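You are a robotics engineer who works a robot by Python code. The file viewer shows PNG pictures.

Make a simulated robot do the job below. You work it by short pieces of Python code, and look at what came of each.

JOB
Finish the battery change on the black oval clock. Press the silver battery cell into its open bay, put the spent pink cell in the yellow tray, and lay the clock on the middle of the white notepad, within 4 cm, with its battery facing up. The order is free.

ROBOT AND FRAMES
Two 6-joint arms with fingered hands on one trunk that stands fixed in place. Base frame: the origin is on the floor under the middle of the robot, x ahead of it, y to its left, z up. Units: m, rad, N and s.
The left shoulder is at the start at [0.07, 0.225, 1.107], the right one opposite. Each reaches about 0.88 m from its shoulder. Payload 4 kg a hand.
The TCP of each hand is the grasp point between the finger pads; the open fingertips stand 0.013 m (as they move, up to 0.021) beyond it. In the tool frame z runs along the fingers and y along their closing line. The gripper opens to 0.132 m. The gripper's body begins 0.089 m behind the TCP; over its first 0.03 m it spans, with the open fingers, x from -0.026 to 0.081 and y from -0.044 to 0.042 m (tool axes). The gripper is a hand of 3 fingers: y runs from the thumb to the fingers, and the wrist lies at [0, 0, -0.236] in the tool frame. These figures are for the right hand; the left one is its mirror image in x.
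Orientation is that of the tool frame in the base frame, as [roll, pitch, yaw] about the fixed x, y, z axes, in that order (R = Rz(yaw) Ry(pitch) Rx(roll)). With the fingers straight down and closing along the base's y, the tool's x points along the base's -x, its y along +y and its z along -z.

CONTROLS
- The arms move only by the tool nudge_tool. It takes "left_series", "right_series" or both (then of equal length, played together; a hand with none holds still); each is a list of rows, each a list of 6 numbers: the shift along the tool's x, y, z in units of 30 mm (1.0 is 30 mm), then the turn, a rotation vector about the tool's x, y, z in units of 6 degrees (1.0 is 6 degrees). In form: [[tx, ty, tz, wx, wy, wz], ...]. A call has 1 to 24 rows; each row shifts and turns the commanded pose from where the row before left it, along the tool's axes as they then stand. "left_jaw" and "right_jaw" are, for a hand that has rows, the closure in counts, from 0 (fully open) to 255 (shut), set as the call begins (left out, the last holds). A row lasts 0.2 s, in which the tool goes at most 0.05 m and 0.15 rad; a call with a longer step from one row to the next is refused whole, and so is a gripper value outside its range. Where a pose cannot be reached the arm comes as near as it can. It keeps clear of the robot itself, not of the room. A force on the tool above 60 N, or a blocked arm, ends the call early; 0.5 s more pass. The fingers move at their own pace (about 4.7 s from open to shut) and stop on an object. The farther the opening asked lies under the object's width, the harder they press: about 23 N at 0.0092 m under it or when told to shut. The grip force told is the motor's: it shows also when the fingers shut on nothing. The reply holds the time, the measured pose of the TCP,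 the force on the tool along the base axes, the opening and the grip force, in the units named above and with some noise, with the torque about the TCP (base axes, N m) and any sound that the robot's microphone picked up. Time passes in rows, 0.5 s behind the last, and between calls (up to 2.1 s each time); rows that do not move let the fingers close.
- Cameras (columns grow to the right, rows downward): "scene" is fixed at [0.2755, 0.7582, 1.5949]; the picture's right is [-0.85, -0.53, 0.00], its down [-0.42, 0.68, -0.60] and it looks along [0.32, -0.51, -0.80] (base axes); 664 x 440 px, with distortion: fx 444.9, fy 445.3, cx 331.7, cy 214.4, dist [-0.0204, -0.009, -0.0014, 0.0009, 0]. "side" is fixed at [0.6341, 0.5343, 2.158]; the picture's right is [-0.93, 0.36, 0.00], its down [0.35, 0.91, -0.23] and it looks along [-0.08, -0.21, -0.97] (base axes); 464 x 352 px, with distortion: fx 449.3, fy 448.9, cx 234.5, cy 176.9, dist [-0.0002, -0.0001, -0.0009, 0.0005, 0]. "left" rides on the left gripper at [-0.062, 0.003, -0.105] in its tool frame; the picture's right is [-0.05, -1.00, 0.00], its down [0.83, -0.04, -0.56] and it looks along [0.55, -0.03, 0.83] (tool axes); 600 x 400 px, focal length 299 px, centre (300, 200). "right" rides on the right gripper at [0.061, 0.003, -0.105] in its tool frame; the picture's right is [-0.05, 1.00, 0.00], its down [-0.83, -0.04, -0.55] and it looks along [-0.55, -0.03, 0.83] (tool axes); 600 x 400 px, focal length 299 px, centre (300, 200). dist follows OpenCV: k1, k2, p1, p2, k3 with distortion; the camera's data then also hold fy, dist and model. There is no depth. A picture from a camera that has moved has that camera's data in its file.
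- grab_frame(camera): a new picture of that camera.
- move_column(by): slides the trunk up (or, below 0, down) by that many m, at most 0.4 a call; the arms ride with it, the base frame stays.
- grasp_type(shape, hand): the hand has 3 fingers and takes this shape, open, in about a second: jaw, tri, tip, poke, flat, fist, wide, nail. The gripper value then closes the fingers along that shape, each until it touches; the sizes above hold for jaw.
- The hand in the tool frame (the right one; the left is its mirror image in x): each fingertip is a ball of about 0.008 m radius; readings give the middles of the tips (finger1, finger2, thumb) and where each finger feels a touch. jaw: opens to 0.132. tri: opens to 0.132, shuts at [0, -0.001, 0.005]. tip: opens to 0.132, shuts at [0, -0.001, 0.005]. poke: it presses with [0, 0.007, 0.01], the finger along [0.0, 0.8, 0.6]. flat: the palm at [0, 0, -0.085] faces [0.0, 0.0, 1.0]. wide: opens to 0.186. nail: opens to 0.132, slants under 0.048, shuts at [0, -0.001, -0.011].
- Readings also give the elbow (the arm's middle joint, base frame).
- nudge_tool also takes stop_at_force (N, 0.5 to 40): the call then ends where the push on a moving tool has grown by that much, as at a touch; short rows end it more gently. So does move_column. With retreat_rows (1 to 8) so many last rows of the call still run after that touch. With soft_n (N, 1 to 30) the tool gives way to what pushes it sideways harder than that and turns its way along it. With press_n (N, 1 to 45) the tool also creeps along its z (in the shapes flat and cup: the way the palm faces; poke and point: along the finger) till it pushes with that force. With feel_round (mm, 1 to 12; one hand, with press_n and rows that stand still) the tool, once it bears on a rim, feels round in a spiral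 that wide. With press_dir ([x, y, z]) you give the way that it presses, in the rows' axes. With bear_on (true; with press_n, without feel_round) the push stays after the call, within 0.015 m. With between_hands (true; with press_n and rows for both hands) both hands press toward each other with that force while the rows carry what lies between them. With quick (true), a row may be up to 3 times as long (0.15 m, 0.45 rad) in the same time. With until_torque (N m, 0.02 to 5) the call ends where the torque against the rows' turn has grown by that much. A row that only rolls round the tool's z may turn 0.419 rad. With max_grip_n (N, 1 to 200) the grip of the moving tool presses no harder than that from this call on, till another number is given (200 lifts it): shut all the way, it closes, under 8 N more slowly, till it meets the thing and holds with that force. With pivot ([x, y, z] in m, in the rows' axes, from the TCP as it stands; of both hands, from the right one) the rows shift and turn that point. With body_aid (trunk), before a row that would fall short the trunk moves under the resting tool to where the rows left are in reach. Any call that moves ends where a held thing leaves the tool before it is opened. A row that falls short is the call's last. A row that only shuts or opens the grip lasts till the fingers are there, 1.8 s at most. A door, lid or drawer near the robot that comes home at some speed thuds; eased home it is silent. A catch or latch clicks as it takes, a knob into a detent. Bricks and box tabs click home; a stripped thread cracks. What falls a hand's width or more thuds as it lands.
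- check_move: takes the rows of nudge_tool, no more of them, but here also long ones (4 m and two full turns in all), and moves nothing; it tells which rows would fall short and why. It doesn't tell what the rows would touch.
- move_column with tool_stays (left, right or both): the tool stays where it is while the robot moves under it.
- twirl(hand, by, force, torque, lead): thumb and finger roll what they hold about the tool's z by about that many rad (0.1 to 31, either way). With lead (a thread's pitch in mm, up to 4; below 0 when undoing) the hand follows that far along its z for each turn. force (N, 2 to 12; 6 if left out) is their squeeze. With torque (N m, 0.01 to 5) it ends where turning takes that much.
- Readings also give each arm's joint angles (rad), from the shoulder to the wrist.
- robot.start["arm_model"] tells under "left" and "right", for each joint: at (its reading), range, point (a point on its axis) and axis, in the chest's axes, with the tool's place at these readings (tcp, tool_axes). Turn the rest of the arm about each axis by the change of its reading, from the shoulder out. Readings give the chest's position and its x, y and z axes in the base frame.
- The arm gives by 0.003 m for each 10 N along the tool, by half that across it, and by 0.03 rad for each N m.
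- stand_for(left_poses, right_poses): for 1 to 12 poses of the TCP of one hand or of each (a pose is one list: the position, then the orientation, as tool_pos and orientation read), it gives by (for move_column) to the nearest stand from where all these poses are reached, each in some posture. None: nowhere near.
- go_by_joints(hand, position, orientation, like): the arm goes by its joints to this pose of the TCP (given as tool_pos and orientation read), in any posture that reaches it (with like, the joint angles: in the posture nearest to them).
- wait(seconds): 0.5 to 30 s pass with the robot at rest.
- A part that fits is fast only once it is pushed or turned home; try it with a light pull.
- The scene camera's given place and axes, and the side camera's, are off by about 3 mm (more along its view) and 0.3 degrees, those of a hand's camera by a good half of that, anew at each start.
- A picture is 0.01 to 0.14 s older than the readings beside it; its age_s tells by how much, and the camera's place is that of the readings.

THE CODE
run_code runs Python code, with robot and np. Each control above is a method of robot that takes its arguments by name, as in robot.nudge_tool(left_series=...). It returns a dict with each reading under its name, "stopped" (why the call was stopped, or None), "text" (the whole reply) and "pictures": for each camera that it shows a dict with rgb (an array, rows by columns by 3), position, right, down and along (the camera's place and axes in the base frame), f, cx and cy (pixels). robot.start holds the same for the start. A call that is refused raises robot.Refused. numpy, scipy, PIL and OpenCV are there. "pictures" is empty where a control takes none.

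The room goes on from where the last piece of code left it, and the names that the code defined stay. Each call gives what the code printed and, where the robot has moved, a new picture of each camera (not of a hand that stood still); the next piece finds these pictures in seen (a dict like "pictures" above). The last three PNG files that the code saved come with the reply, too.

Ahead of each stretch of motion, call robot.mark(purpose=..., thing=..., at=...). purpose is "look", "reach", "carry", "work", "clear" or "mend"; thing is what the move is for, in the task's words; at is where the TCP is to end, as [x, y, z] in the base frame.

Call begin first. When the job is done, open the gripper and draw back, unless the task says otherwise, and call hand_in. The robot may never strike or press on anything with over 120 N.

Request:
begin()

```text
The code runs in /workdir/runs/start0.
t: 0.0
left_tool_pos: [0.6598, 0.2259, 1.0108]
left_orientation: [3.14, -0.002, -3.14]
left_force: [-0.1, 0.0, -0.1]
left_wrist_torque: [-0.02, -0.01, 0.02]
left_opening: 0.1322
left_grasp_force: 0.1
left_shape: jaw
left_fingertips: [[-0.0117, 0.074, 0.0042], [0.0113, 0.0748, 0.0058], [-0.0003, -0.0754, 0.0044]]
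left_joint angles: [2.346, 0.0, 0.0, 1.03, 0.0, -1.299, 1.571]
left_elbow: [0.3225, 0.2258, 1.3137]
right_tool_pos: [0.6595, -0.2252, 0.9388]
right_orientation: [-3.14, 0.0, 3.141]
right_force: [0.5, -0.3, 0.0]
right_wrist_torque: [0.01, 0.02, -0.02]
right_opening: 0.1318
right_grasp_force: 0.0
right_shape: jaw
right_fingertips: [[0.0115, 0.0741, 0.0049], [-0.012, 0.0739, 0.0049], [-0.0002, -0.075, 0.0035]]
right_joint angles: [2.272, 0.0, 0.0, 1.129, 0.0, -1.126, -1.571]
right_elbow: [0.3358, -0.2248, 1.2916]
trunk travel left (down, up): [-0.64, 0.2]
chest position: [0.0221, -0.0009, 1.1066]
chest axes: [[0.9998, 0.0, -0.0193], [0.0, 1.0, 0.0], [0.0193, 0.0, 0.9998]]
at 0 s; pictures: scene, right, left, side
```

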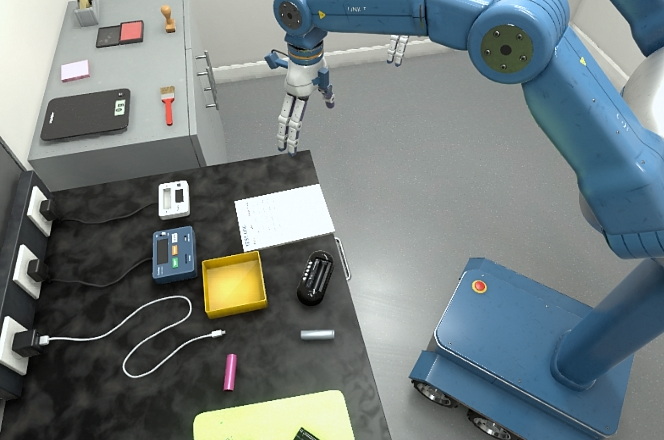

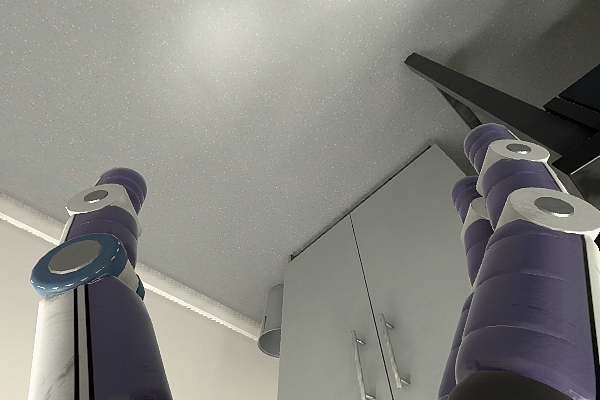

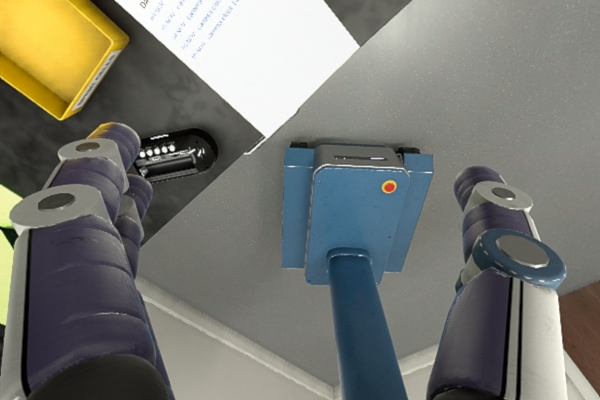

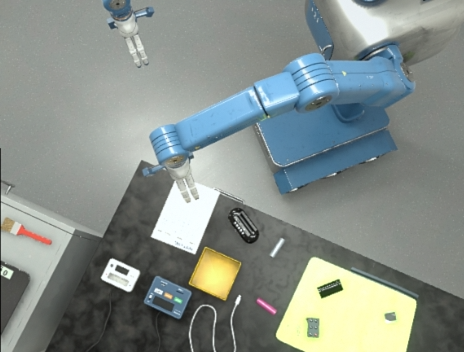

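```python
from PIL import Image
import cv2, os
print(robot.start.keys())
P=robot.start['pictures']
for k,v in P.items():
    print(k,{a:(b if a!='rgb' else b.shape) for a,b in v.items()})
print(robot.start['arm_model'])
def crop(p,box,s,name):
    im=Image.fromarray(np.asarray(p['rgb']).astype(np.uint8)).crop(box)
    im=im.resize((im.width*s,im.height*s),Image.BICUBIC); im.save(name)
crop(P['scene'],(190,170,380,400),5,'a.png')
crop(P['side'],(140,170,310,330),6,'b.png')
crop(P['left'],(100,90,280,210),6,'c.png')
```

```text
dict_keys(['stopped', 'text', 't', 'left_tool_pos', 'left_orientation', 'left_force', 'left_wrist_torque', 'left_opening', 'left_grasp_force', 'left_shape', 'left_fingertips', 'left_joint angles', 'left_elbow', 'right_tool_pos', 'right_orientation', 'right_force', 'right_wrist_torque', 'right_opening', 'right_grasp_force', 'right_shape', 'right_fingertips', 'right_joint angles', 'right_elbow', 'trunk travel left (down, up)', 'chest position', 'chest axes', 'pictures', 'arm_model'])
scene {'position': array([0.2755, 0.7582, 1.5949]), 'right': array([-0.8489, -0.5286,  0.    ]), 'down': array([-0.4234,  0.68  , -0.5986]), 'along': array([ 0.3164, -0.5081, -0.8011]), 'f': 444.9, 'cx': 331.7, 'cy': 214.4, 'fy': 445.3, 'dist': array([-0.0204, -0.009 , -0.0014,  0.0009,  0.    ]), 'model': 'radial', 'age_s': 0.046, 'rgb': (440, 664, 3)}
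right {'position': array([ 0.5983, -0.2213,  1.044 ]), 'right': array([0.0516, 0.9986, 0.001 ]), 'down': array([ 0.8322, -0.0436,  0.5528]), 'along': array([ 0.5522, -0.0277, -0.8333]), 'f': 299.0, 'cx': 300.0, 'cy': 200.0, 'age_s': 0.046, 'rgb': (400, 600, 3)}
left {'position': array([0.7218, 0.229 , 1.1155]), 'right': array([ 5.300e-02, -9.986e-01, -5.000e-04]), 'down': array([-0.8285, -0.0442,  0.5582]), 'along': array([-0.5575, -0.0292, -0.8296]), 'f': 299.0, 'cx': 300.0, 'cy': 200.0, 'age_s': 0.024, 'rgb': (400, 600, 3)}
side {'position': array([0.6341, 0.5343, 2.158 ]), 'right': array([-0.9327,  0.3607,  0.    ]), 'down': array([ 0.3514,  0.9085, -0.226 ]), 'along': array([-0.0815, -0.2108, -0.9741]), 'f': 449.3, 'cx': 234.5, 'cy': 176.9, 'fy': 448.9, 'dist': array([-0.0002, -0.0001, -0.0009,  0.0005,  0.    ]), 'model': 'radial', 'age_s': 0.051, 'rgb': (352, 464, 3)}
{'left': {'at': [2.34555, 0.00035, 0.0, 1.03009, -0.00017, -1.29783, 1.57045], 'range': [[-1.15192, 2.96706], [-0.40143, 2.56563], [0.0, 0.0], [0.03491, 2.51327], [-2.86234, 2.86234], [-2.00713, 2.00713], [-3.00197, 3.00197]], 'point': [[0.0486, 0.155, 0.0014], [0.0486, 0.225, 0.0014], [0.1165, 0.225, 0.0704], [0.2962, 0.2251, 0.2104], [0.4019, 0.2251, 0.2158], [0.6118, 0.2251, 0.1653], [0.6138, 0.2251, 0.1103]], 'axis': [[0.0, -1.0, 0.0], [-0.7131, 0.0, 0.701], [0.0, 0.0, 0.0], [-0.0002, 1.0, -0.0002], [-0.9723, -0.0001, 0.2339], [0.0002, -1.0, 0.0001], [-0.0369, 0.0001, 0.9993]], 'slides': [False, False, False, False, False, False, False], 'tcp': [0.6205, 0.2251, -0.0709], 'tool_axes': [[-0.9993, 0.0003, -0.0369], [0.0003, 1.0, -0.0001], [0.0369, -0.0001, -0.9993]]}, 'right': {'at': [2.27259, 0.0, 0.0, 1.12905, 0.0, -1.12626, -1.5708], 'range': [[-1.15192, 2.96706], [-0.40143, 2.56563], [0.0, 0.0],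 [0.03491, 2.51327], [-2.86234, 2.86234], [-2.00713, 2.00713], [-3.00197, 3.00197]], 'point': [[0.0486, -0.155, 0.0014], [0.0486, -0.225, 0.0014], [0.1213, -0.225, 0.0652], [0.3107, -0.225, 0.1918], [0.4159, -0.225, 0.179], [0.614, -0.225, 0.0933], [0.616, -0.225, 0.0384]], 'axis': [[0.0, -1.0, 0.0], [0.6602, 0.0, -0.7511], [0.0, 0.0, 0.0], [0.0, 1.0, 0.0], [0.9179, 0.0, -0.3968], [0.0, -1.0, 0.0], [0.0366, 0.0, -0.9993]], 'slides': [False, False, False, False, False, False, False], 'tcp': [0.6227, -0.225, -0.1428], 'tool_axes': [[-0.9993, 0.0001, -0.0366], [0.0001, 1.0, 0.0], [0.0366, 0.0, -0.9993]]}}
at 0 s; pictures: a.png, b.png, c.png
```

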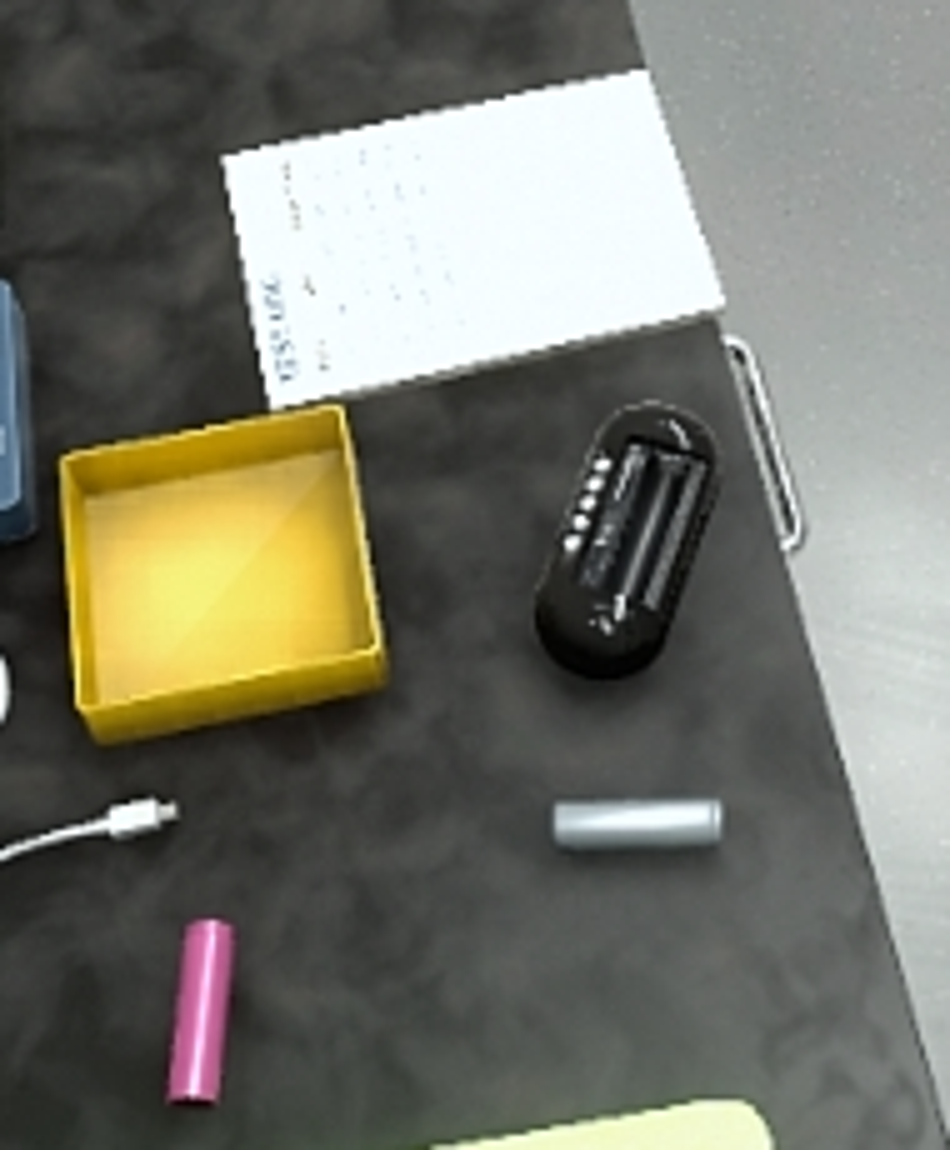

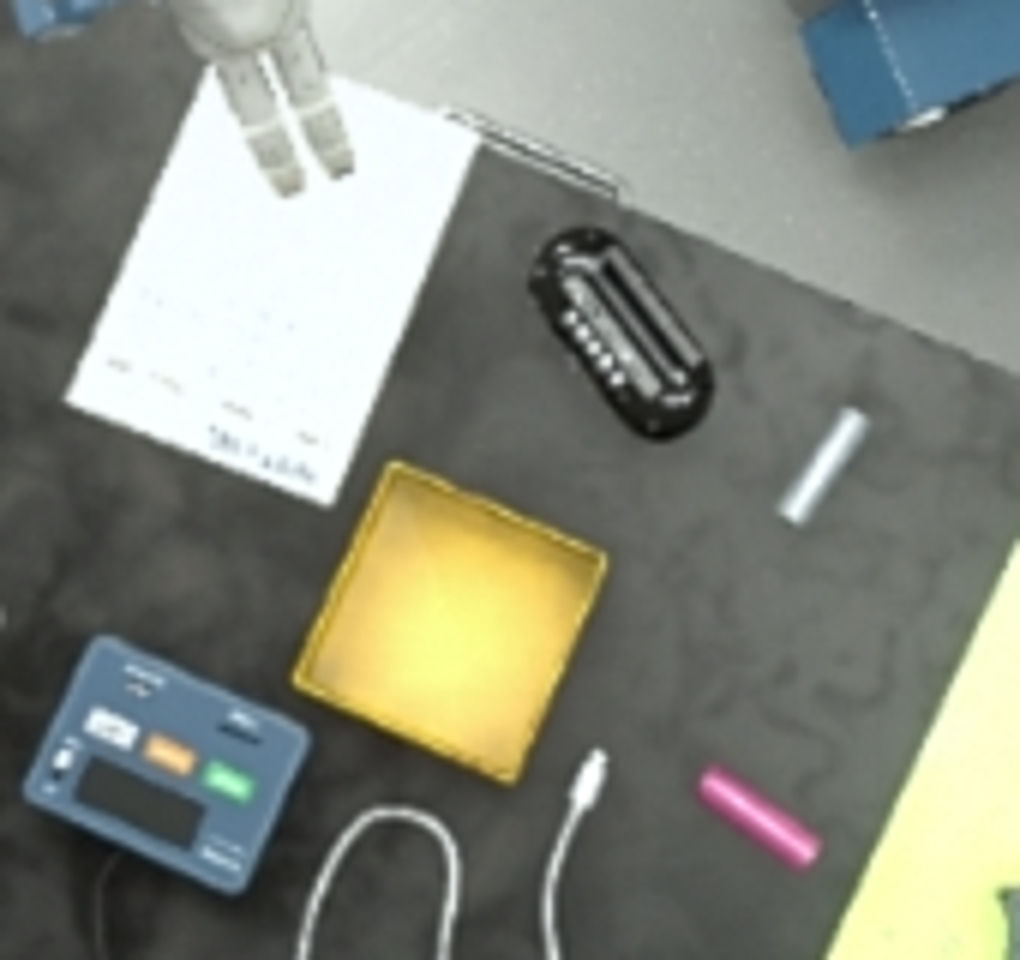

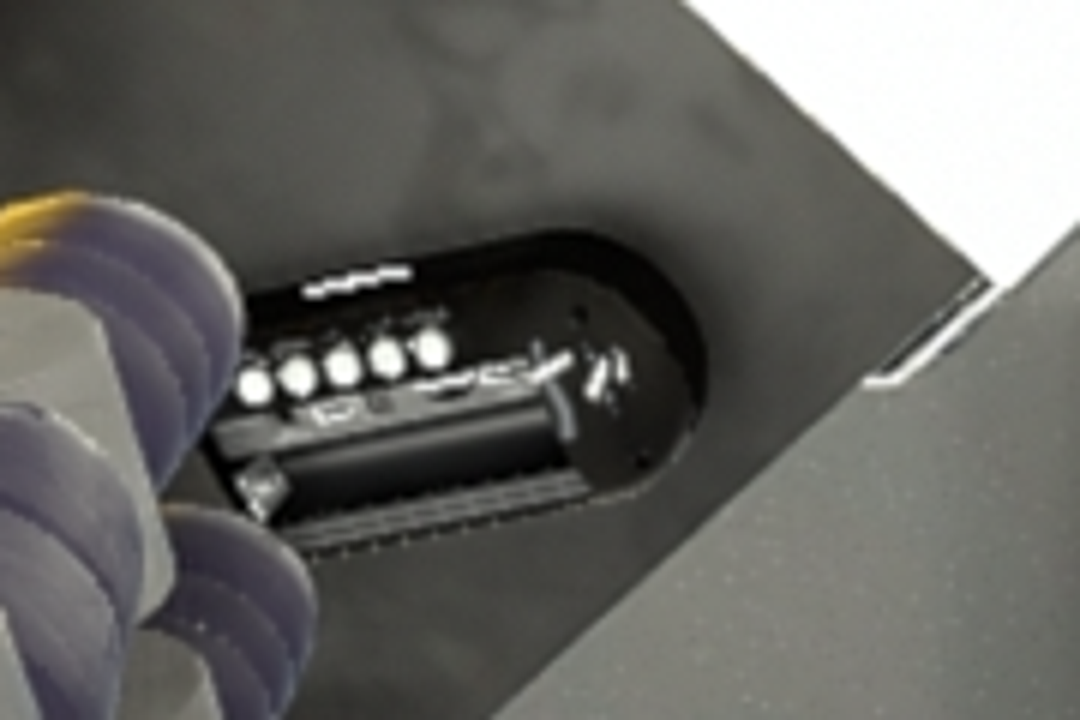

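```python
from scipy.spatial.transform import Rotation as Rot
def Kd(p):
    K=np.array([[p['f'],0,p['cx']],[0,p.get('fy',p['f']),p['cy']],[0,0,1.]])
    return K,np.array(p.get('dist',np.zeros(5)),float)
def ray(p,u,v):
    K,d=Kd(p)
    x,y=cv2.undistortPoints(np.array([[[u,v]]],float),K,d)[0,0]
    r=x*p['right']+y*p['down']+p['along']
    return np.array(p['position'],float),r/np.linalg.norm(r)
def proj(p,X):
    K,d=Kd(p)
    X=np.atleast_2d(np.array(X,float))-p['position']
    c=np.stack([X@p['right'],X@p['down'],X@p['along']],1)
    uv,_=cv2.projectPoints(c,np.zeros(3),np.zeros(3),K,d)
    return uv[:,0,:]
def onz(p,u,v,z):
    o,r=ray(p,u,v); return o+r*(z-o[2])/r[2]
def tri(obs):
    A=np.zeros((3,3));b=np.zeros(3)
    rs=[ray(*o) for o in obs]
    for o,r in rs:
        M=np.eye(3)-np.outer(r,r);A+=M;b+=M@o
    X=np.linalg.solve(A,b)
    return X,[round(float(np.linalg.norm(np.cross(X-o,r))),4) for o,r in rs]
np.set_printoptions(precision=4,suppress=True)
S=P['scene'];D=P['side'];L0=P['left']
sa=lambda x,y:(S,190+(x+.5)/5-.5,170+(y+.5)/5-.5)
sb=lambda x,y:(D,140+(x+.5)/6-.5,170+(y+.5)/6-.5)
sc=lambda x,y:(L0,100+(x+.5)/6-.5,90+(y+.5)/6-.5)
for n,o in {
'pad1':[sa(222,158),sb(66,402)],
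'pad2':[sa(272,412),sb(331,506)],
'pad3':[sa(725,305),sb(479,135),sc(1000,288)],
'pad4':[sa(645,70),(L0,359,46)],
'tray1':[sa(62,458),sb(294,683)],
'tray2':[sa(342,406),sb(392,463),(L0,128,39)],
'tray3':[sa(384,650),sb(606,556),(L0,60,120)],
'tray4':[sa(82,712),sb(513,783)],
'silv1':[sa(554,823),sb(790,518)],
'silv2':[sa(723,821),sb(856,413)],
'pink1':[sa(211,925),sb(704,777)],
'pink2':[sa(192,1098),sb(815,857)],
'b1':[sa(603,465),sb(569,318),sc(432,348)],
'b5':[sa(572,543),sb(617,380),sc(255,386)],
}.items(): print(n,*tri(o))
def avg(cam,n=8):
    fr=[robot.grab_frame(camera=cam)['pictures'][cam] for i in range(n)]
    p=dict(fr[-1]); p['rgb']=np.mean([f['rgb'].astype(float) for f in fr],0)
    for k in ['position','right','down','along']: p[k]=np.mean([f[k] for f in fr],0)
    return p
S1=avg('scene');D1=avg('side');L1=avg('left')
def crop(p,box,s,name,g=1.0):
    a=255*(np.clip(np.asarray(p['rgb'],float),0,255)/255)**g
    im=Image.fromarray(a.astype(np.uint8)).crop(box)
    im=im.resize((im.width*s,im.height*s),Image.BICUBIC); im.save(name); return im
crop(S1,(280,240,350,350),10,'a.png',0.6)
crop(D1,(220,200,295,265),14,'b.png',0.6)
crop(L1,(125,115,230,195),10,'c.png',0.6)
```

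```text
pad1 [0.8298 0.3146 0.7523] [0.0006, 0.0006]
pad2 [0.7198 0.4142 0.7498] [0.0007, 0.0007]
pad3 [0.5769 0.2627 0.76  ] [0.0019, 0.0034, 0.002]
pad4 [0.6835 0.1641 0.7586] [0.0002, 0.0002]
tray1 [0.7649 0.4921 0.7807] [0.0008, 0.0008]
tray2 [0.6814 0.4048 0.772 ] [0.0029, 0.0016, 0.0038]
tray3 [0.5953 0.4917 0.7857] [0.002, 0.0029, 0.0014]
tray4 [0.6803 0.576  0.7807] [0.0004, 0.0004]
silv1 [0.5027 0.5064 0.7564] [0.0019, 0.0019]
silv2 [0.449  0.468  0.7472] [0.0013, 0.0013]
pink1 [0.5912 0.6098 0.7564] [0.0017, 0.0017]
pink2 [0.5541 0.6647 0.763 ] [0.0013, 0.0013]
b1 [0.5686 0.3734 0.7845] [0.0023, 0.0035, 0.002]
b5 [0.5581 0.4112 0.7844] [0.0019, 0.0025, 0.0017]
at 0 s; pictures: a.png, b.png, c.png
```

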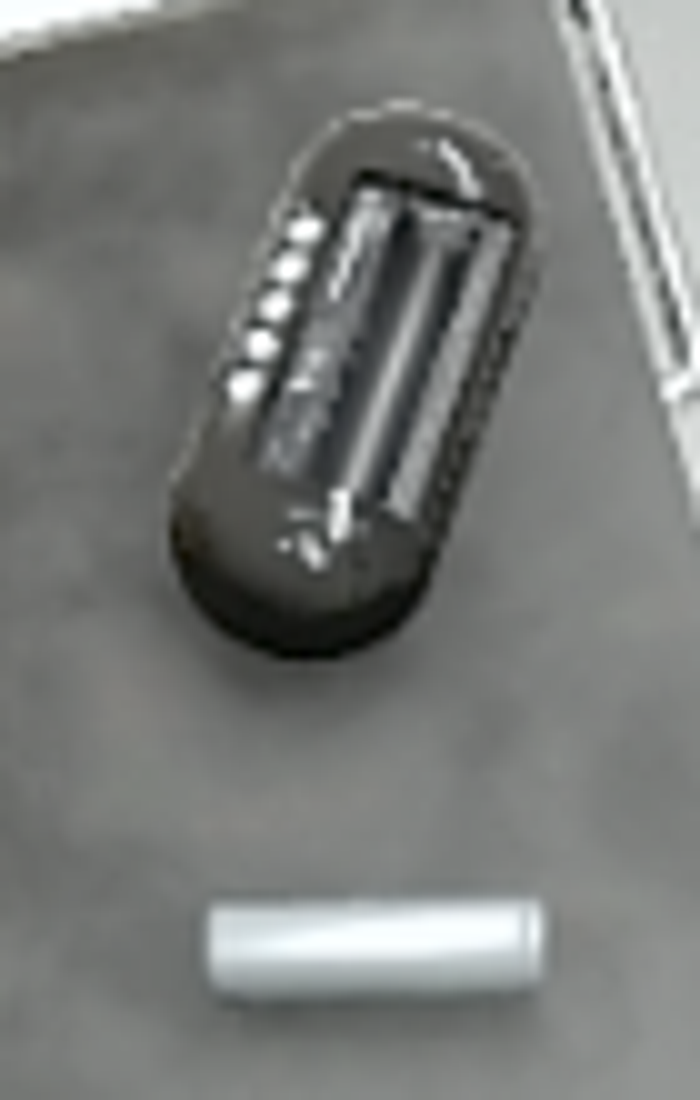

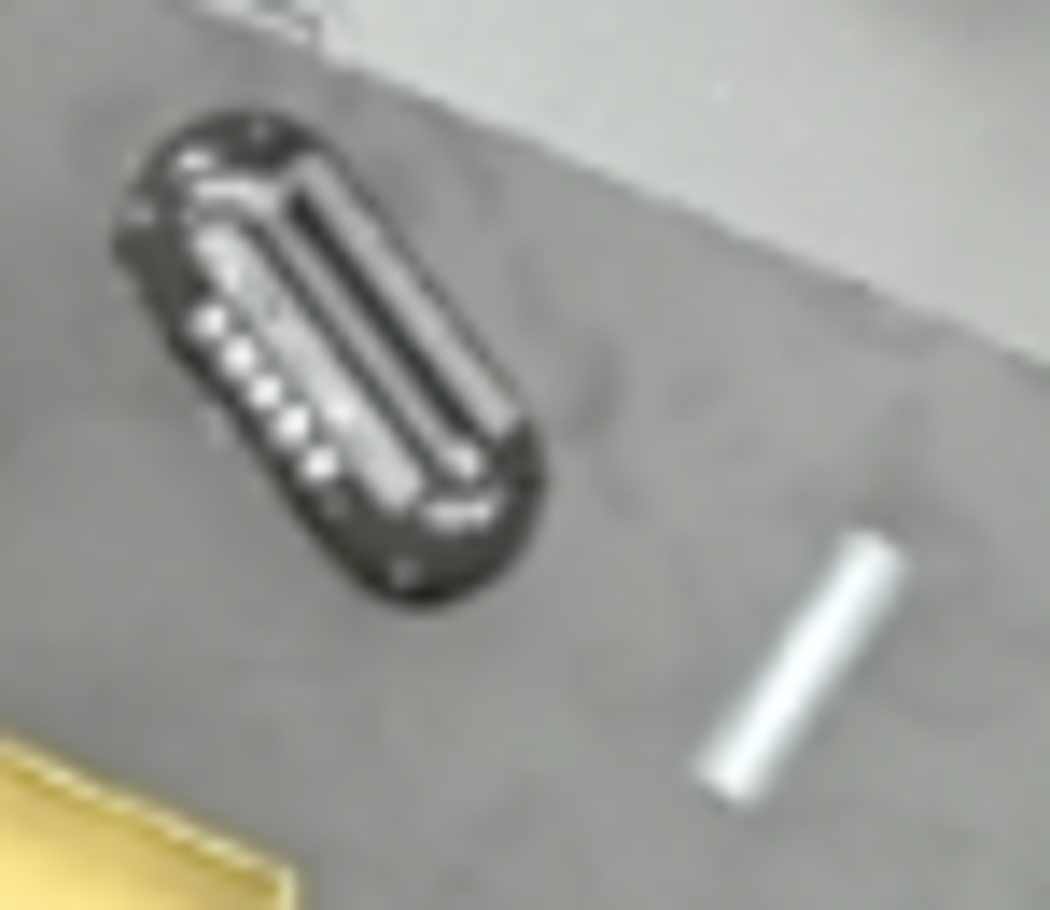

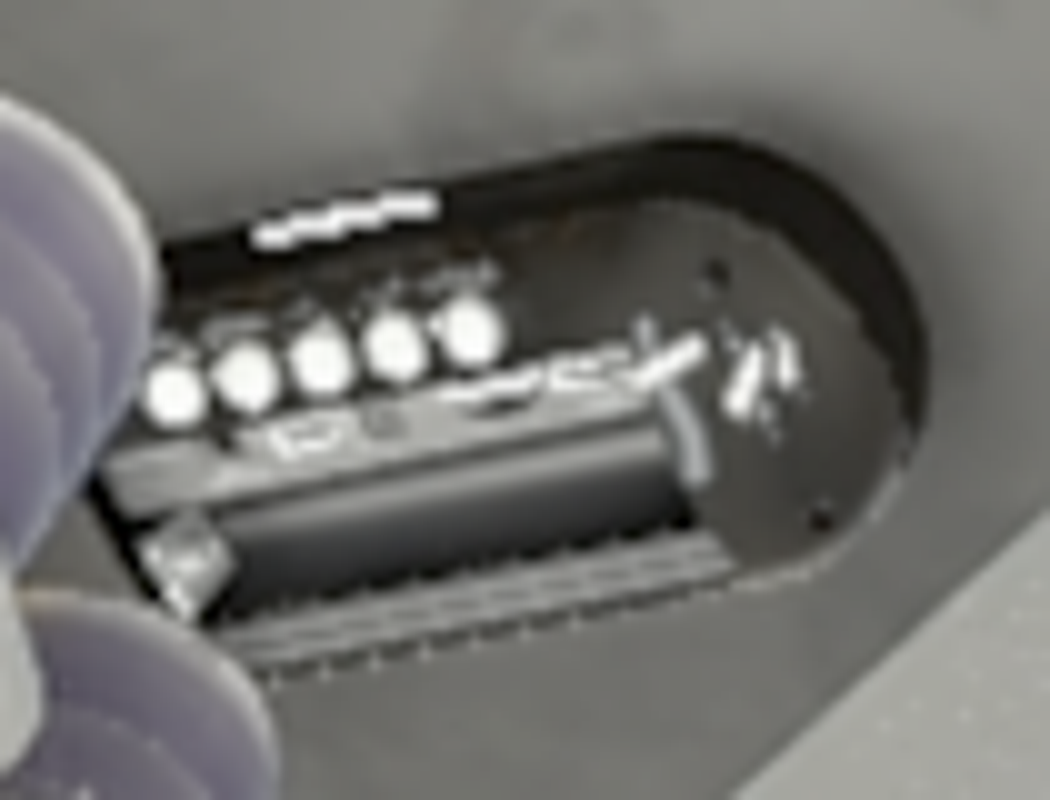

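```python
from scipy.interpolate import CubicSpline, PchipInterpolator
from scipy.spatial.transform import Slerp
def Rdown(a,tilt=0.0):
    a=np.radians(a); x=np.array([np.cos(a),np.sin(a),0]); z=np.array([0,0,-1.]); y=np.cross(z,x)
    return Rot.from_matrix(np.stack([x,y,z],1))*Rot.from_rotvec([0,np.radians(tilt),0])
def pose6(p,R): return [float(v) for v in list(p)+list(R.as_euler('xyz'))]
st={'r':robot.start}
def cur():
    r=st['r']; return np.array(r['left_tool_pos'],float),Rot.from_euler('xyz',r['left_orientation'])
cmd={'p':np.array(robot.start['left_tool_pos'],float),'R':cur()[1]}
def rows_from(p0,R0,poses):
    rows=[];p,R=p0,R0
    for q,Q in poses:
        t=R.inv().apply(q-p)/0.03; w=np.degrees((R.inv()*Q).as_rotvec())/6
        rows.append([float(v) for v in list(t)+list(w)]); p,R=q,Q
    return rows
def path(wps,p0=None,R0=None,vmax=0.035,wmax=0.13,nmin=2):
    # smooth curve through waypoints [(p,R),...], eased at both ends
    p0=cmd['p'] if p0 is None else p0; R0=cmd['R'] if R0 is None else R0
    ps=np.array([p0]+[np.array(w[0],float) for w in wps]); Rs=Rot.concatenate([R0]+[w[1] for w in wps])
    seg=[max(np.linalg.norm(ps[i+1]-ps[i])/vmax,(Rs[i].inv()*Rs[i+1]).magnitude()/wmax,1e-3) for i in range(len(wps))]
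    s=np.r_[0,np.cumsum(seg)]; f=PchipInterpolator(s,ps); g=Slerp(s,Rs)
    n=max(nmin,int(np.ceil(s[-1])))
    while True:
        k=np.arange(n); w=np.minimum(1,np.minimum((k+0.8)/2.2,(n-1-k+0.7)/2.5))
        u=np.minimum(np.cumsum(w)/w.sum()*s[-1],s[-1])
        poses=[(f(x),g(x)) for x in u]; rows=rows_from(p0,R0,poses); a=np.array(rows)
        if np.linalg.norm(a[:,:3],axis=1).max()*0.03<=min(vmax*1.25,0.049) and np.radians(np.linalg.norm(a[:,3:],axis=1).max()*6)<=min(wmax*1.1,0.148): break
        n+=1
    return rows,poses
def show(r):
    for k in ['t','stopped','left_tool_pos','left_orientation','left_force','left_wrist_torque','left_opening','left_grasp_force','left_fingertips','left_joint angles']: print(k,r.get(k))
def run(rows,poses,**kw):
    r=robot.nudge_tool(left_series=rows,**kw); st['r']=r
    if r['stopped'] is None and 'press_n' not in kw and 'soft_n' not in kw:
        if poses: cmd['p'],cmd['R']=poses[-1]
    else: cmd['p'],cmd['R']=cur()
    return r
def cnt(o): return int(round(255*(1-o/0.132)))
PL=[pose6([0.573,0.637,0.765],Rdown(124)),pose6([0.573,0.637,0.85],Rdown(124)),pose6([0.68,0.49,0.77],Rdown(124)),pose6([0.68,0.49,0.85],Rdown(124)),
    pose6([0.476,0.487,0.765],Rdown(32)),pose6([0.476,0.487,0.85],Rdown(32)),pose6([0.54,0.385,0.78],Rdown(105)),pose6([0.54,0.385,0.86],Rdown(105)),pose6([0.70,0.29,0.78],Rdown(105))]
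print(robot.stand_for(left_poses=PL))
rows=rows_from(cmd['p'],cmd['R'],[(np.array(q[:3]),Rot.from_euler('xyz',q[3:])) for q in [PL[i] for i in [1,0,1,3,2,3,5,4,5,7,6,7,8]]])
print(robot.check_move(left_series=rows)['text'])
def rect(p,c,ang,z,half=(0.08,0.05),res=0.0002,g=0.6):
    a=np.radians(ang); ex=np.array([np.cos(a),np.sin(a),0]); ey=np.array([-np.sin(a),np.cos(a),0])
    xs=np.arange(-half[0],half[0],res); ys=np.arange(half[1],-half[1],-res)
    X=np.array([c[0],c[1],z])+xs[None,:,None]*ex+ys[:,None,None]*ey
    uv=proj(p,X.reshape(-1,3)).reshape(len(ys),len(xs),2).astype(np.float32)
    im=cv2.remap(np.asarray(p['rgb'],np.float32),uv[...,0],uv[...,1],cv2.INTER_CUBIC)
    im=(255*(np.clip(im,0,255)/255)**g).astype(np.uint8).copy()
    for x in np.arange(-0.2,0.2,0.01):
        for y in np.arange(-0.2,0.2,0.01):
            cv2.circle(im,(int(round((x+half[0])/res)),int(round((half[1]-y)/res))),3 if abs(x)<1e-6 and abs(y)<1e-6 else 1,(255,0,0),-1)
    return im
Image.fromarray(np.vstack([rect(p,(0.543,0.385),105,0.783,half=(0.08,0.04)) for p in (S1,D1,L1)])).save('a.png')
Image.fromarray(np.vstack([np.hstack([rect(p,(0.573,0.637),124,0.759,half=(0.05,0.03),g=1),rect(p,(0.476,0.487),32,0.759,half=(0.05,0.03),g=1.5)]) for p in (S1,D1)])).save('b.png')
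```

```text
{'stopped': None, 'text': 'by: None', 'by': None, 'pictures': {}}
left hand would fall short: row 1, 2, 3, 4, 5, 6, 7 (row 1: the arm is stretched; short by 0.014 m and 0.017 rad; another posture of the arm reaches the last pose; with body_aid the robot looks for a place from which the rows are in reach)
left fingertips at the last pose, as now bent (base frame): [[0.775, 0.296, 0.776], [0.769, 0.319, 0.776], [0.628, 0.269, 0.777]]
at 0 s; pictures: scene, side, a.png, b.png
```

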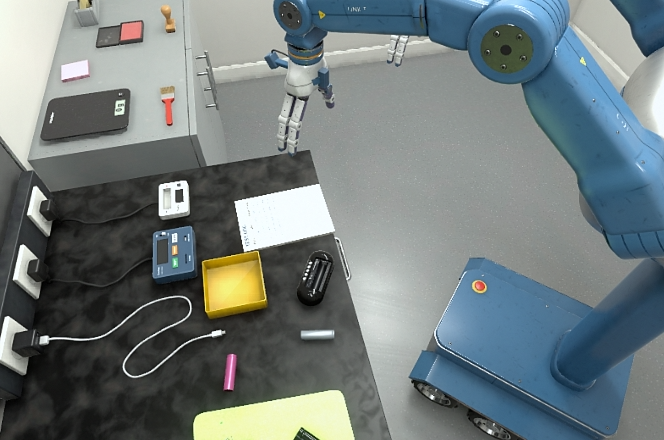

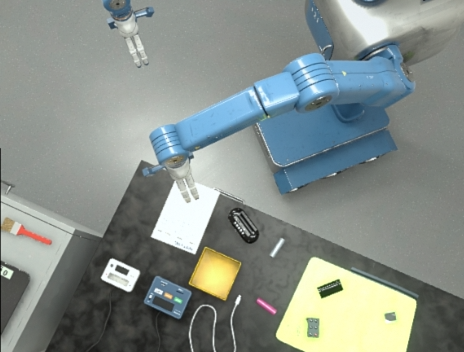

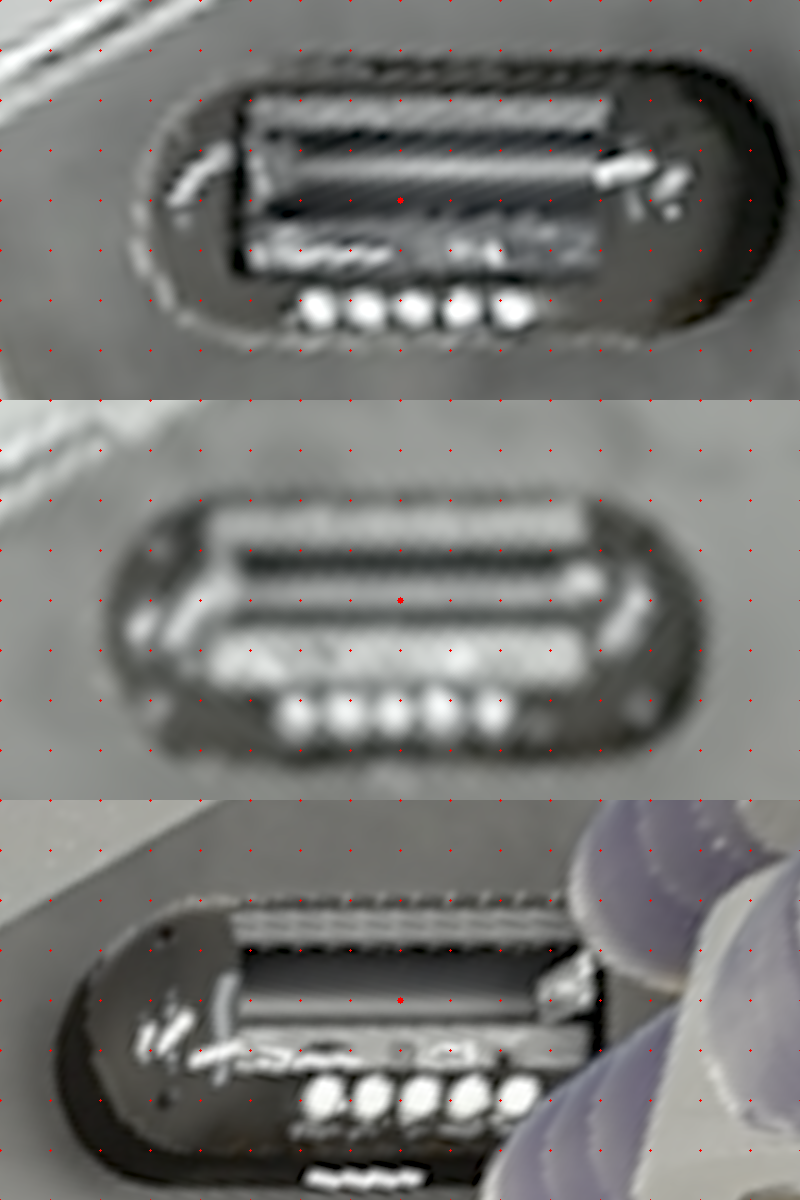

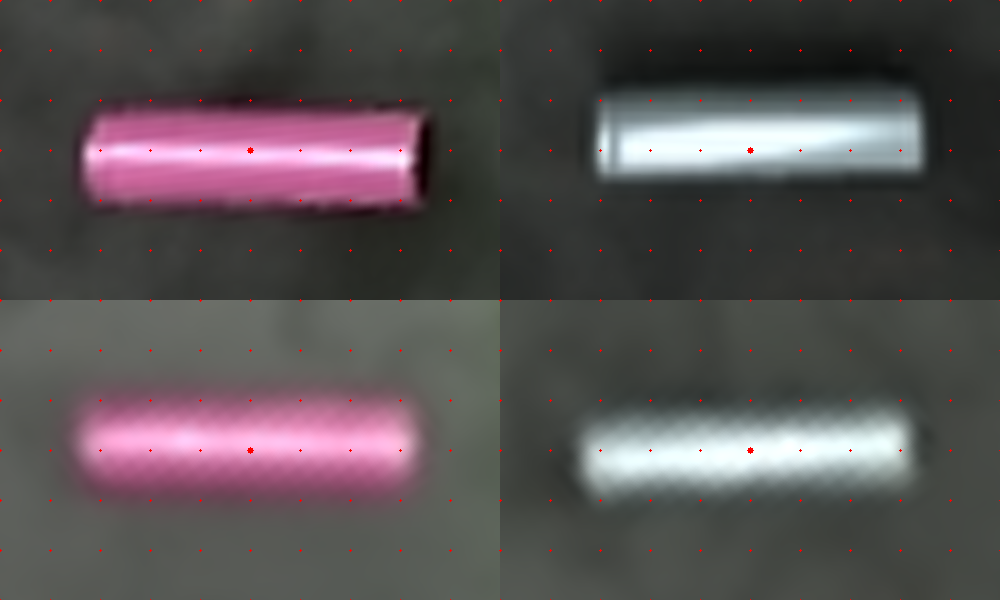

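```python
def Rlean(a,deg,az):
    # fingers lean outward toward azimuth az
    az=np.radians(az); ax=np.array([np.sin(az),-np.cos(az),0])
    return Rot.from_rotvec(ax*np.radians(deg))*Rdown(a)
print(Rlean(124,10,34).as_matrix())
sh=np.array([0.07,0.225,1.107])
for name,p,a,az in [('pink',[0.573,0.637,0.767],124,34),('tray',[0.675,0.488,0.772],124,34),('trayhi',[0.675,0.488,0.83],124,34),('pad',[0.7025,0.289,0.78],105,15)]:
    for deg in [0,4,6,8,10,12]:
        R=Rlean(a,deg,az); w=np.array(p)+R.apply([0,0,-0.236])
        t=robot.check_move(left_series=rows_from(cmd['p'],cmd['R'],[(np.array(p),R)]))['text'].split('\n')[0]
        print(name,deg,round(np.linalg.norm(w-sh),4),t[:120])
```

```text
[[-0.5592  0.8164  0.144 ]
 [ 0.829   0.5507  0.0971]
 [ 0.      0.1736 -0.9848]]
pink 0 0.6585 left hand would fall short: row 1 (row 1: the arm is stretched; short by 0.032 m and 0.052 rad; no clear posture reaches
pink 4 0.6424 every row is in reach
pink 6 0.6344 every row is in reach
pink 8 0.6266 every row is in reach
pink 10 0.6188 every row is in reach
pink 12 0.6112 every row is in reach
tray 0 0.6671 left hand would fall short: row 1 (row 1: the arm is stretched; short by 0.055 m and 0.14 rad; no clear posture reaches 
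tray 4 0.6512 left hand would fall short: row 1 (row 1: the arm is stretched; short by 0.017 m and 0.052 rad; the last pose is in reac
tray 6 0.6433 every row is in reach
tray 8 0.6356 every row is in reach
tray 10 0.6279 every row is in reach
tray 12 0.6203 every row is in reach
trayhi 0 0.661 left hand would fall short: row 1 (row 1: the arm is stretched; short by 0.037 m and 0.105 rad; no clear posture reaches
trayhi 4 0.6449 every row is in reach
trayhi 6 0.6369 every row is in reach
trayhi 8 0.6289 every row is in reach
trayhi 10 0.621 every row is in reach
trayhi 12 0.6133 every row is in reach
pad 0 0.6422 every row is in reach
pad 4 0.6262 every row is in reach
pad 6 0.6183 every row is in reach
pad 8 0.6105 every row is in reach
pad 10 0.6028 every row is in reach
pad 12 0.5952 every row is in reach
at 0 s; pictures: scene, side
```

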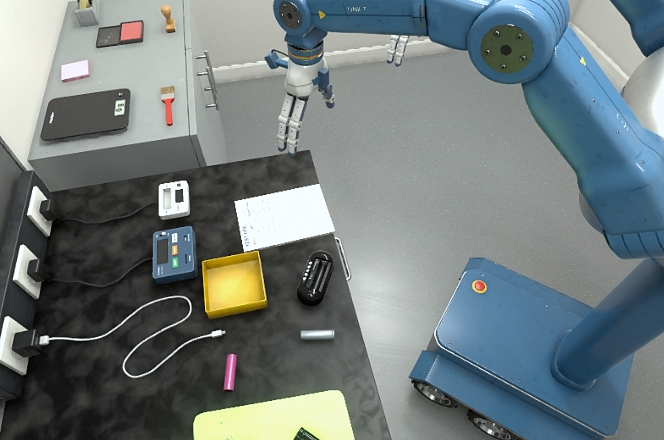

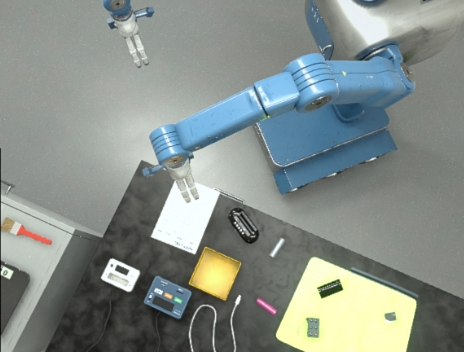

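```python
robot.mark(purpose="reach",thing="spent pink cell",at=[0.573,0.637,0.767])
rows,poses=path([([0.585,0.40,0.91],Rlean(148,3,34))])
print(len(rows),robot.check_move(left_series=rows)['text'])
r=run(rows,poses,left_jaw=cnt(0.085)); show(r)
L2=avg('left')
print(proj(L2,[0.543,0.385,0.783]))
u,v=proj(L2,[0.543,0.385,0.783])[0].astype(int)
crop(L2,(u-100,v-80,u+100,v+80),6,'a.png',0.6)
Image.fromarray(rect(L2,(0.543,0.385),105,0.783,half=(0.08,0.045),res=0.000125)).save('b.png')
```

```text
7 every row is in reach
left fingertips at the last pose, as now bent (base frame): [[0.634, 0.456, 0.909], [0.614, 0.468, 0.908], [0.545, 0.336, 0.902]]
t 1.9
stopped None
left_tool_pos [0.5879, 0.3993, 0.9068]
left_orientation [3.095, 0.033, 2.579]
left_force [-1.0, 0.3, -0.2]
left_wrist_torque [-0.01, -0.01, -0.04]
left_opening 0.0829
left_grasp_force 0.1
left_fingertips [[-0.0127, 0.0508, 0.0046], [0.0122, 0.0501, 0.0045], [0.0003, -0.0514, 0.0043]]
left_joint angles [2.452, 0.454, 0.0, 1.475, -0.447, -0.895, 0.972]
[[349.6002 145.0524]]
at 2 s; pictures: scene, left, side, a.png, b.png
```

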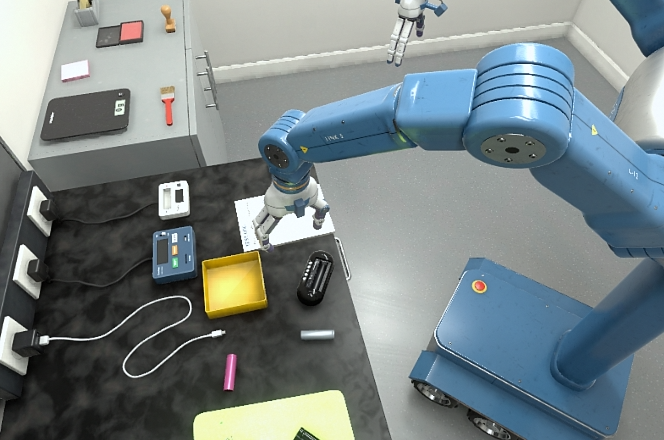

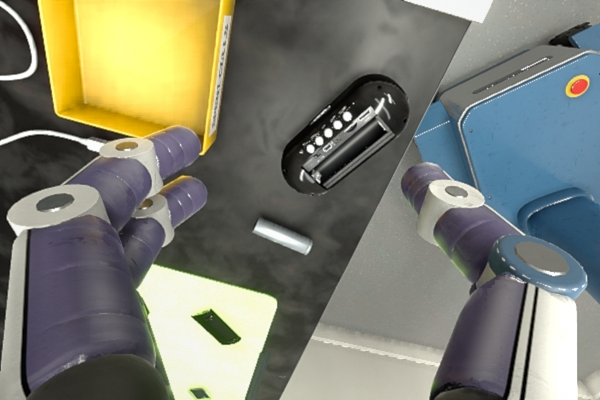

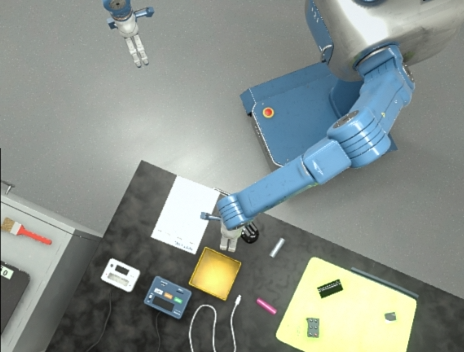

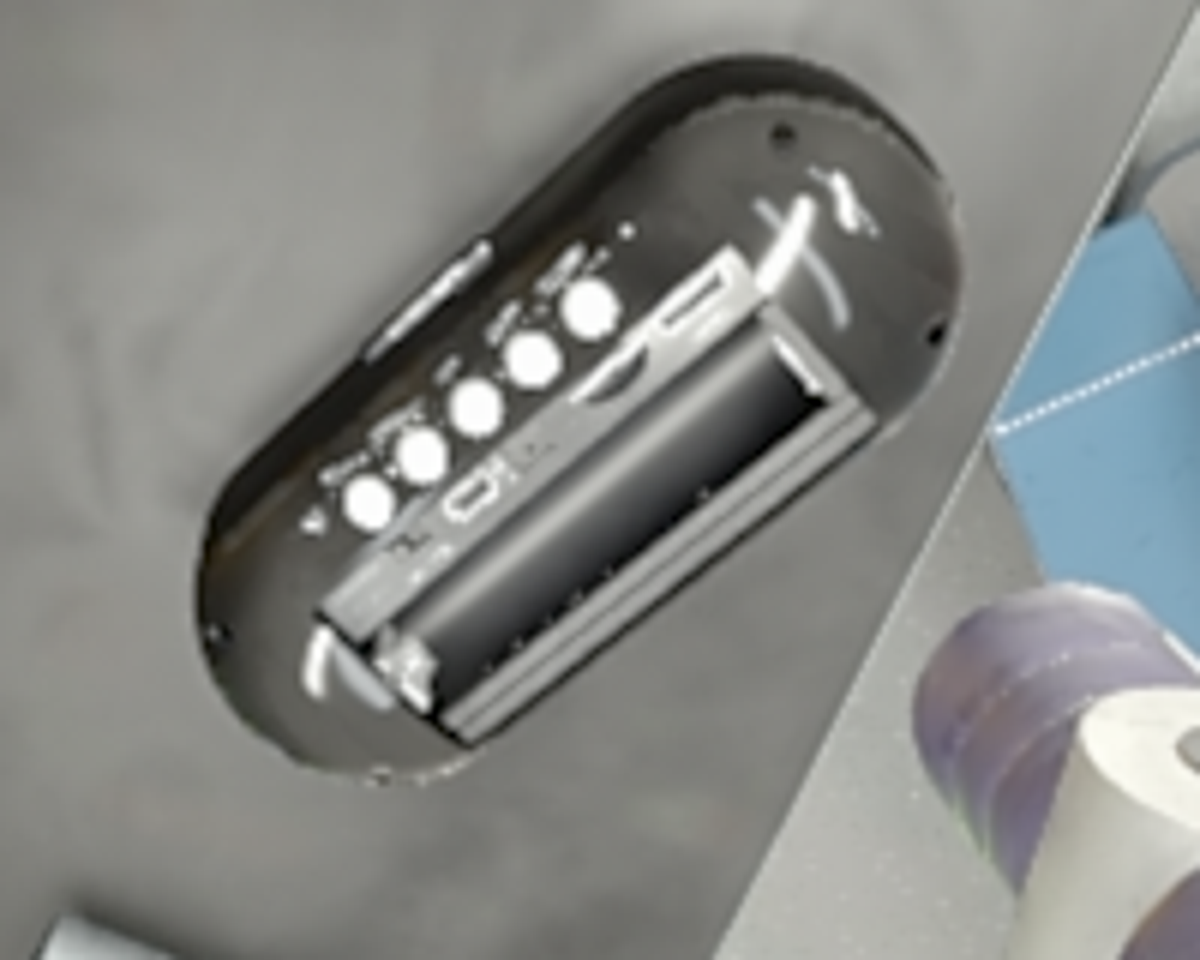

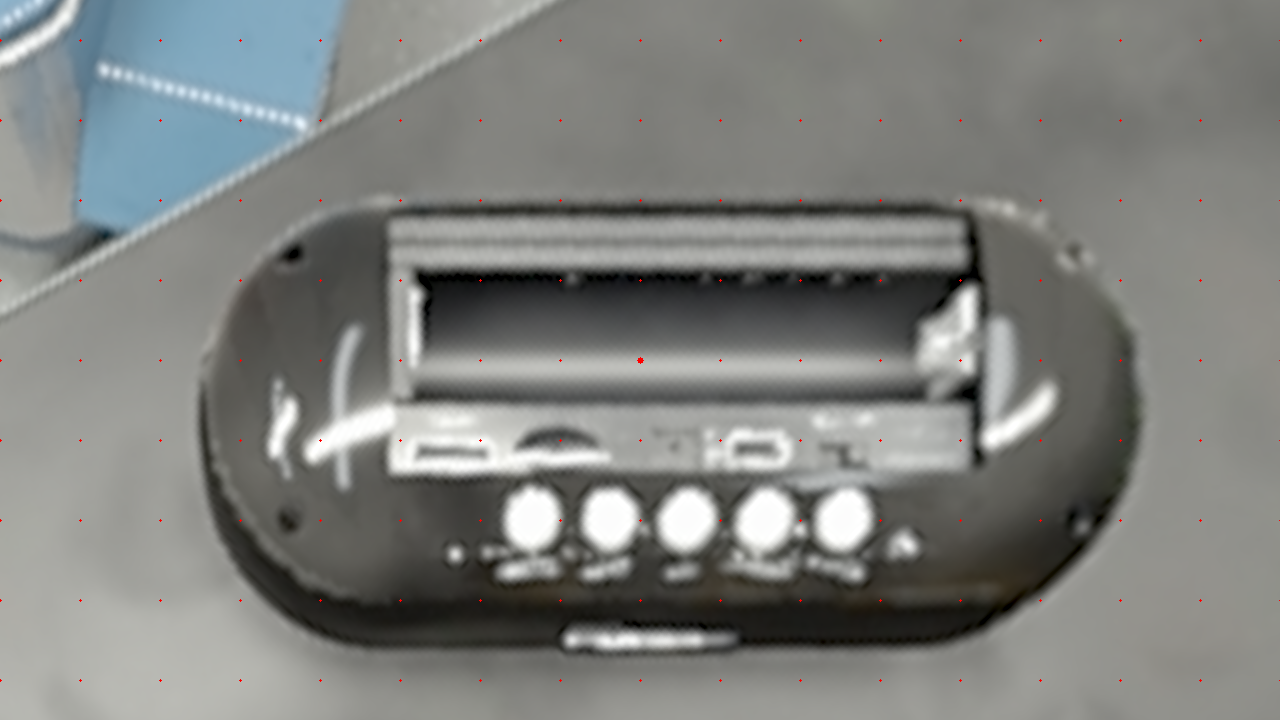

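```python
print(r['text'])
g=robot.grab_frame(camera='left'); print(g['text']); print(g.keys())
print({k:v for k,v in g['pictures']['left'].items() if k!='rgb'})
print({k:v for k,v in L2.items() if k!='rgb'})
print('expected cam',cmd['p']+cmd['R'].apply([-0.062,0.003,-0.105]))
R0=Rot.from_euler('xyz',robot.start['left_orientation']);p0=np.array(robot.start['left_tool_pos'])
print(R0.inv().apply(L1['position']-p0),R0.inv().apply([L1['right'],L1['down'],L1['along']]))
print(cmd['R'].inv().apply(L2['position']-cmd['p']),cmd['R'].inv().apply([L2['right'],L2['down'],L2['along']]))
print(u,v)
l2=lambda x,y:(L2,249+(x+.5)/6-.5,65+(y+.5)/6-.5)
l1=lambda x,y:(L1,125+(x+.5)/10-.5,115+(y+.5)/10-.5)
s1=lambda x,y:(S1,280+(x+.5)/10-.5,240+(y+.5)/10-.5)
for n,o in {'b1':[l2(591,308),l1(470,332)],'b3':[l2(477,406),l1(323,361)],'b5':[l2(369,503),l1(175,394)],
 'scrA':[l2(782,134),l1(715,273)],'scrB':[l2(936,335),l1(822,520)],'corner':[l2(877,417),l1(737,567)],
 'b1s':[l2(591,308),l1(470,332),s1(304,229)],'b5s':[l2(369,503),l1(175,394),s1(243,384)]}.items(): print(n,*tri(o))
crop(L2,(240,205,330,270),10,'a.png',1.2)
```

```text
t: 1.9
left_tool_pos: [0.5879, 0.3993, 0.9068]
left_orientation: [3.095, 0.033, 2.579]
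left_force: [-1.0, 0.3, -0.2]
left_wrist_torque: [-0.01, -0.01, -0.04]
left_opening: 0.0829
left_grasp_force: 0.1
left_shape: jaw
left_fingertips: [[-0.0127, 0.0508, 0.0046], [0.0122, 0.0501, 0.0045], [0.0003, -0.0514, 0.0043]]
left_joint angles: [2.452, 0.454, 0.0, 1.475, -0.447, -0.895, 0.972]
left_elbow: [0.2785, 0.3658, 1.3128]
right_tool_pos: [0.6594, -0.2251, 0.9387]
right_orientation: [-3.14, -0.002, 3.141]
right_force: [0.3, -0.3, 0.0]
right_wrist_torque: [0.02, -0.01, 0.01]
right_opening: 0.1318
right_grasp_force: 0.0
right_shape: jaw
right_fingertips: [[0.0115, 0.0741, 0.0049], [-0.012, 0.0739, 0.0049], [-0.0002, -0.075, 0.0035]]
right_joint angles: [2.271, 0.0, 0.0, 1.127, 0.0, -1.129, -1.571]
right_elbow: [0.3358, -0.2248, 1.2916]
left joints allow a turn about the tool's z of: [3.84, -2.094]
trunk travel left (down, up): [-0.64, 0.2]
chest position: [0.0221, -0.0009, 1.1066]
chest axes: [[0.9998, 0.0, -0.0191], [0.0, 1.0, 0.0001], [0.0191, -0.0001, 0.9998]]
taken
dict_keys(['stopped', 'text', 'taken', 'pictures'])
{'position': array([0.6361, 0.3664, 1.0148]), 'right': array([-0.4892, -0.8709, -0.0474]), 'down': array([-0.7529,  0.3944,  0.5268]), 'along': array([-0.4401,  0.2934, -0.8486]), 'f': 299.0, 'cx': 300.0, 'cy': 200.0, 'age_s': 0.024}
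{'position': array([0.6361, 0.3664, 1.0148]), 'right': array([-0.4892, -0.8709, -0.0474]), 'down': array([-0.7529,  0.3944,  0.5268]), 'along': array([-0.4401,  0.2934, -0.8486]), 'f': 299.0, 'cx': 300.0, 'cy': 200.0, 'age_s': 0.024}
expected cam [0.6346 0.3666 1.0163]
[-0.0618  0.0032 -0.1048] [[-0.0514 -0.9987 -0.0012]
 [ 0.8297 -0.042  -0.5566]
 [ 0.5559 -0.0296  0.8307]]
[-0.0634  0.0036 -0.1034] [[-0.0461 -0.999   0.0006]
 [ 0.8361 -0.0388 -0.5472]
 [ 0.5467 -0.0247  0.8369]]
349 145
b1 [0.5641 0.3769 0.7792] [0.0003, 0.0003]
b3 [0.559  0.396  0.7785] [0.0004, 0.0004]
b5 [0.5533 0.4156 0.7776] [0.0005, 0.0005]
scrA [0.572  0.3471 0.7764] [0.0001, 0.0001]
scrB [0.538  0.3387 0.7749] [0.0, 0.0]
corner [0.5321 0.3495 0.7775] [0.0001, 0.0001]
b1s [0.5667 0.3757 0.785 ] [0.0012, 0.0013, 0.0008]
b5s [0.5569 0.413  0.7852] [0.0012, 0.0016, 0.0009]
at 2 s; pictures: a.png
```

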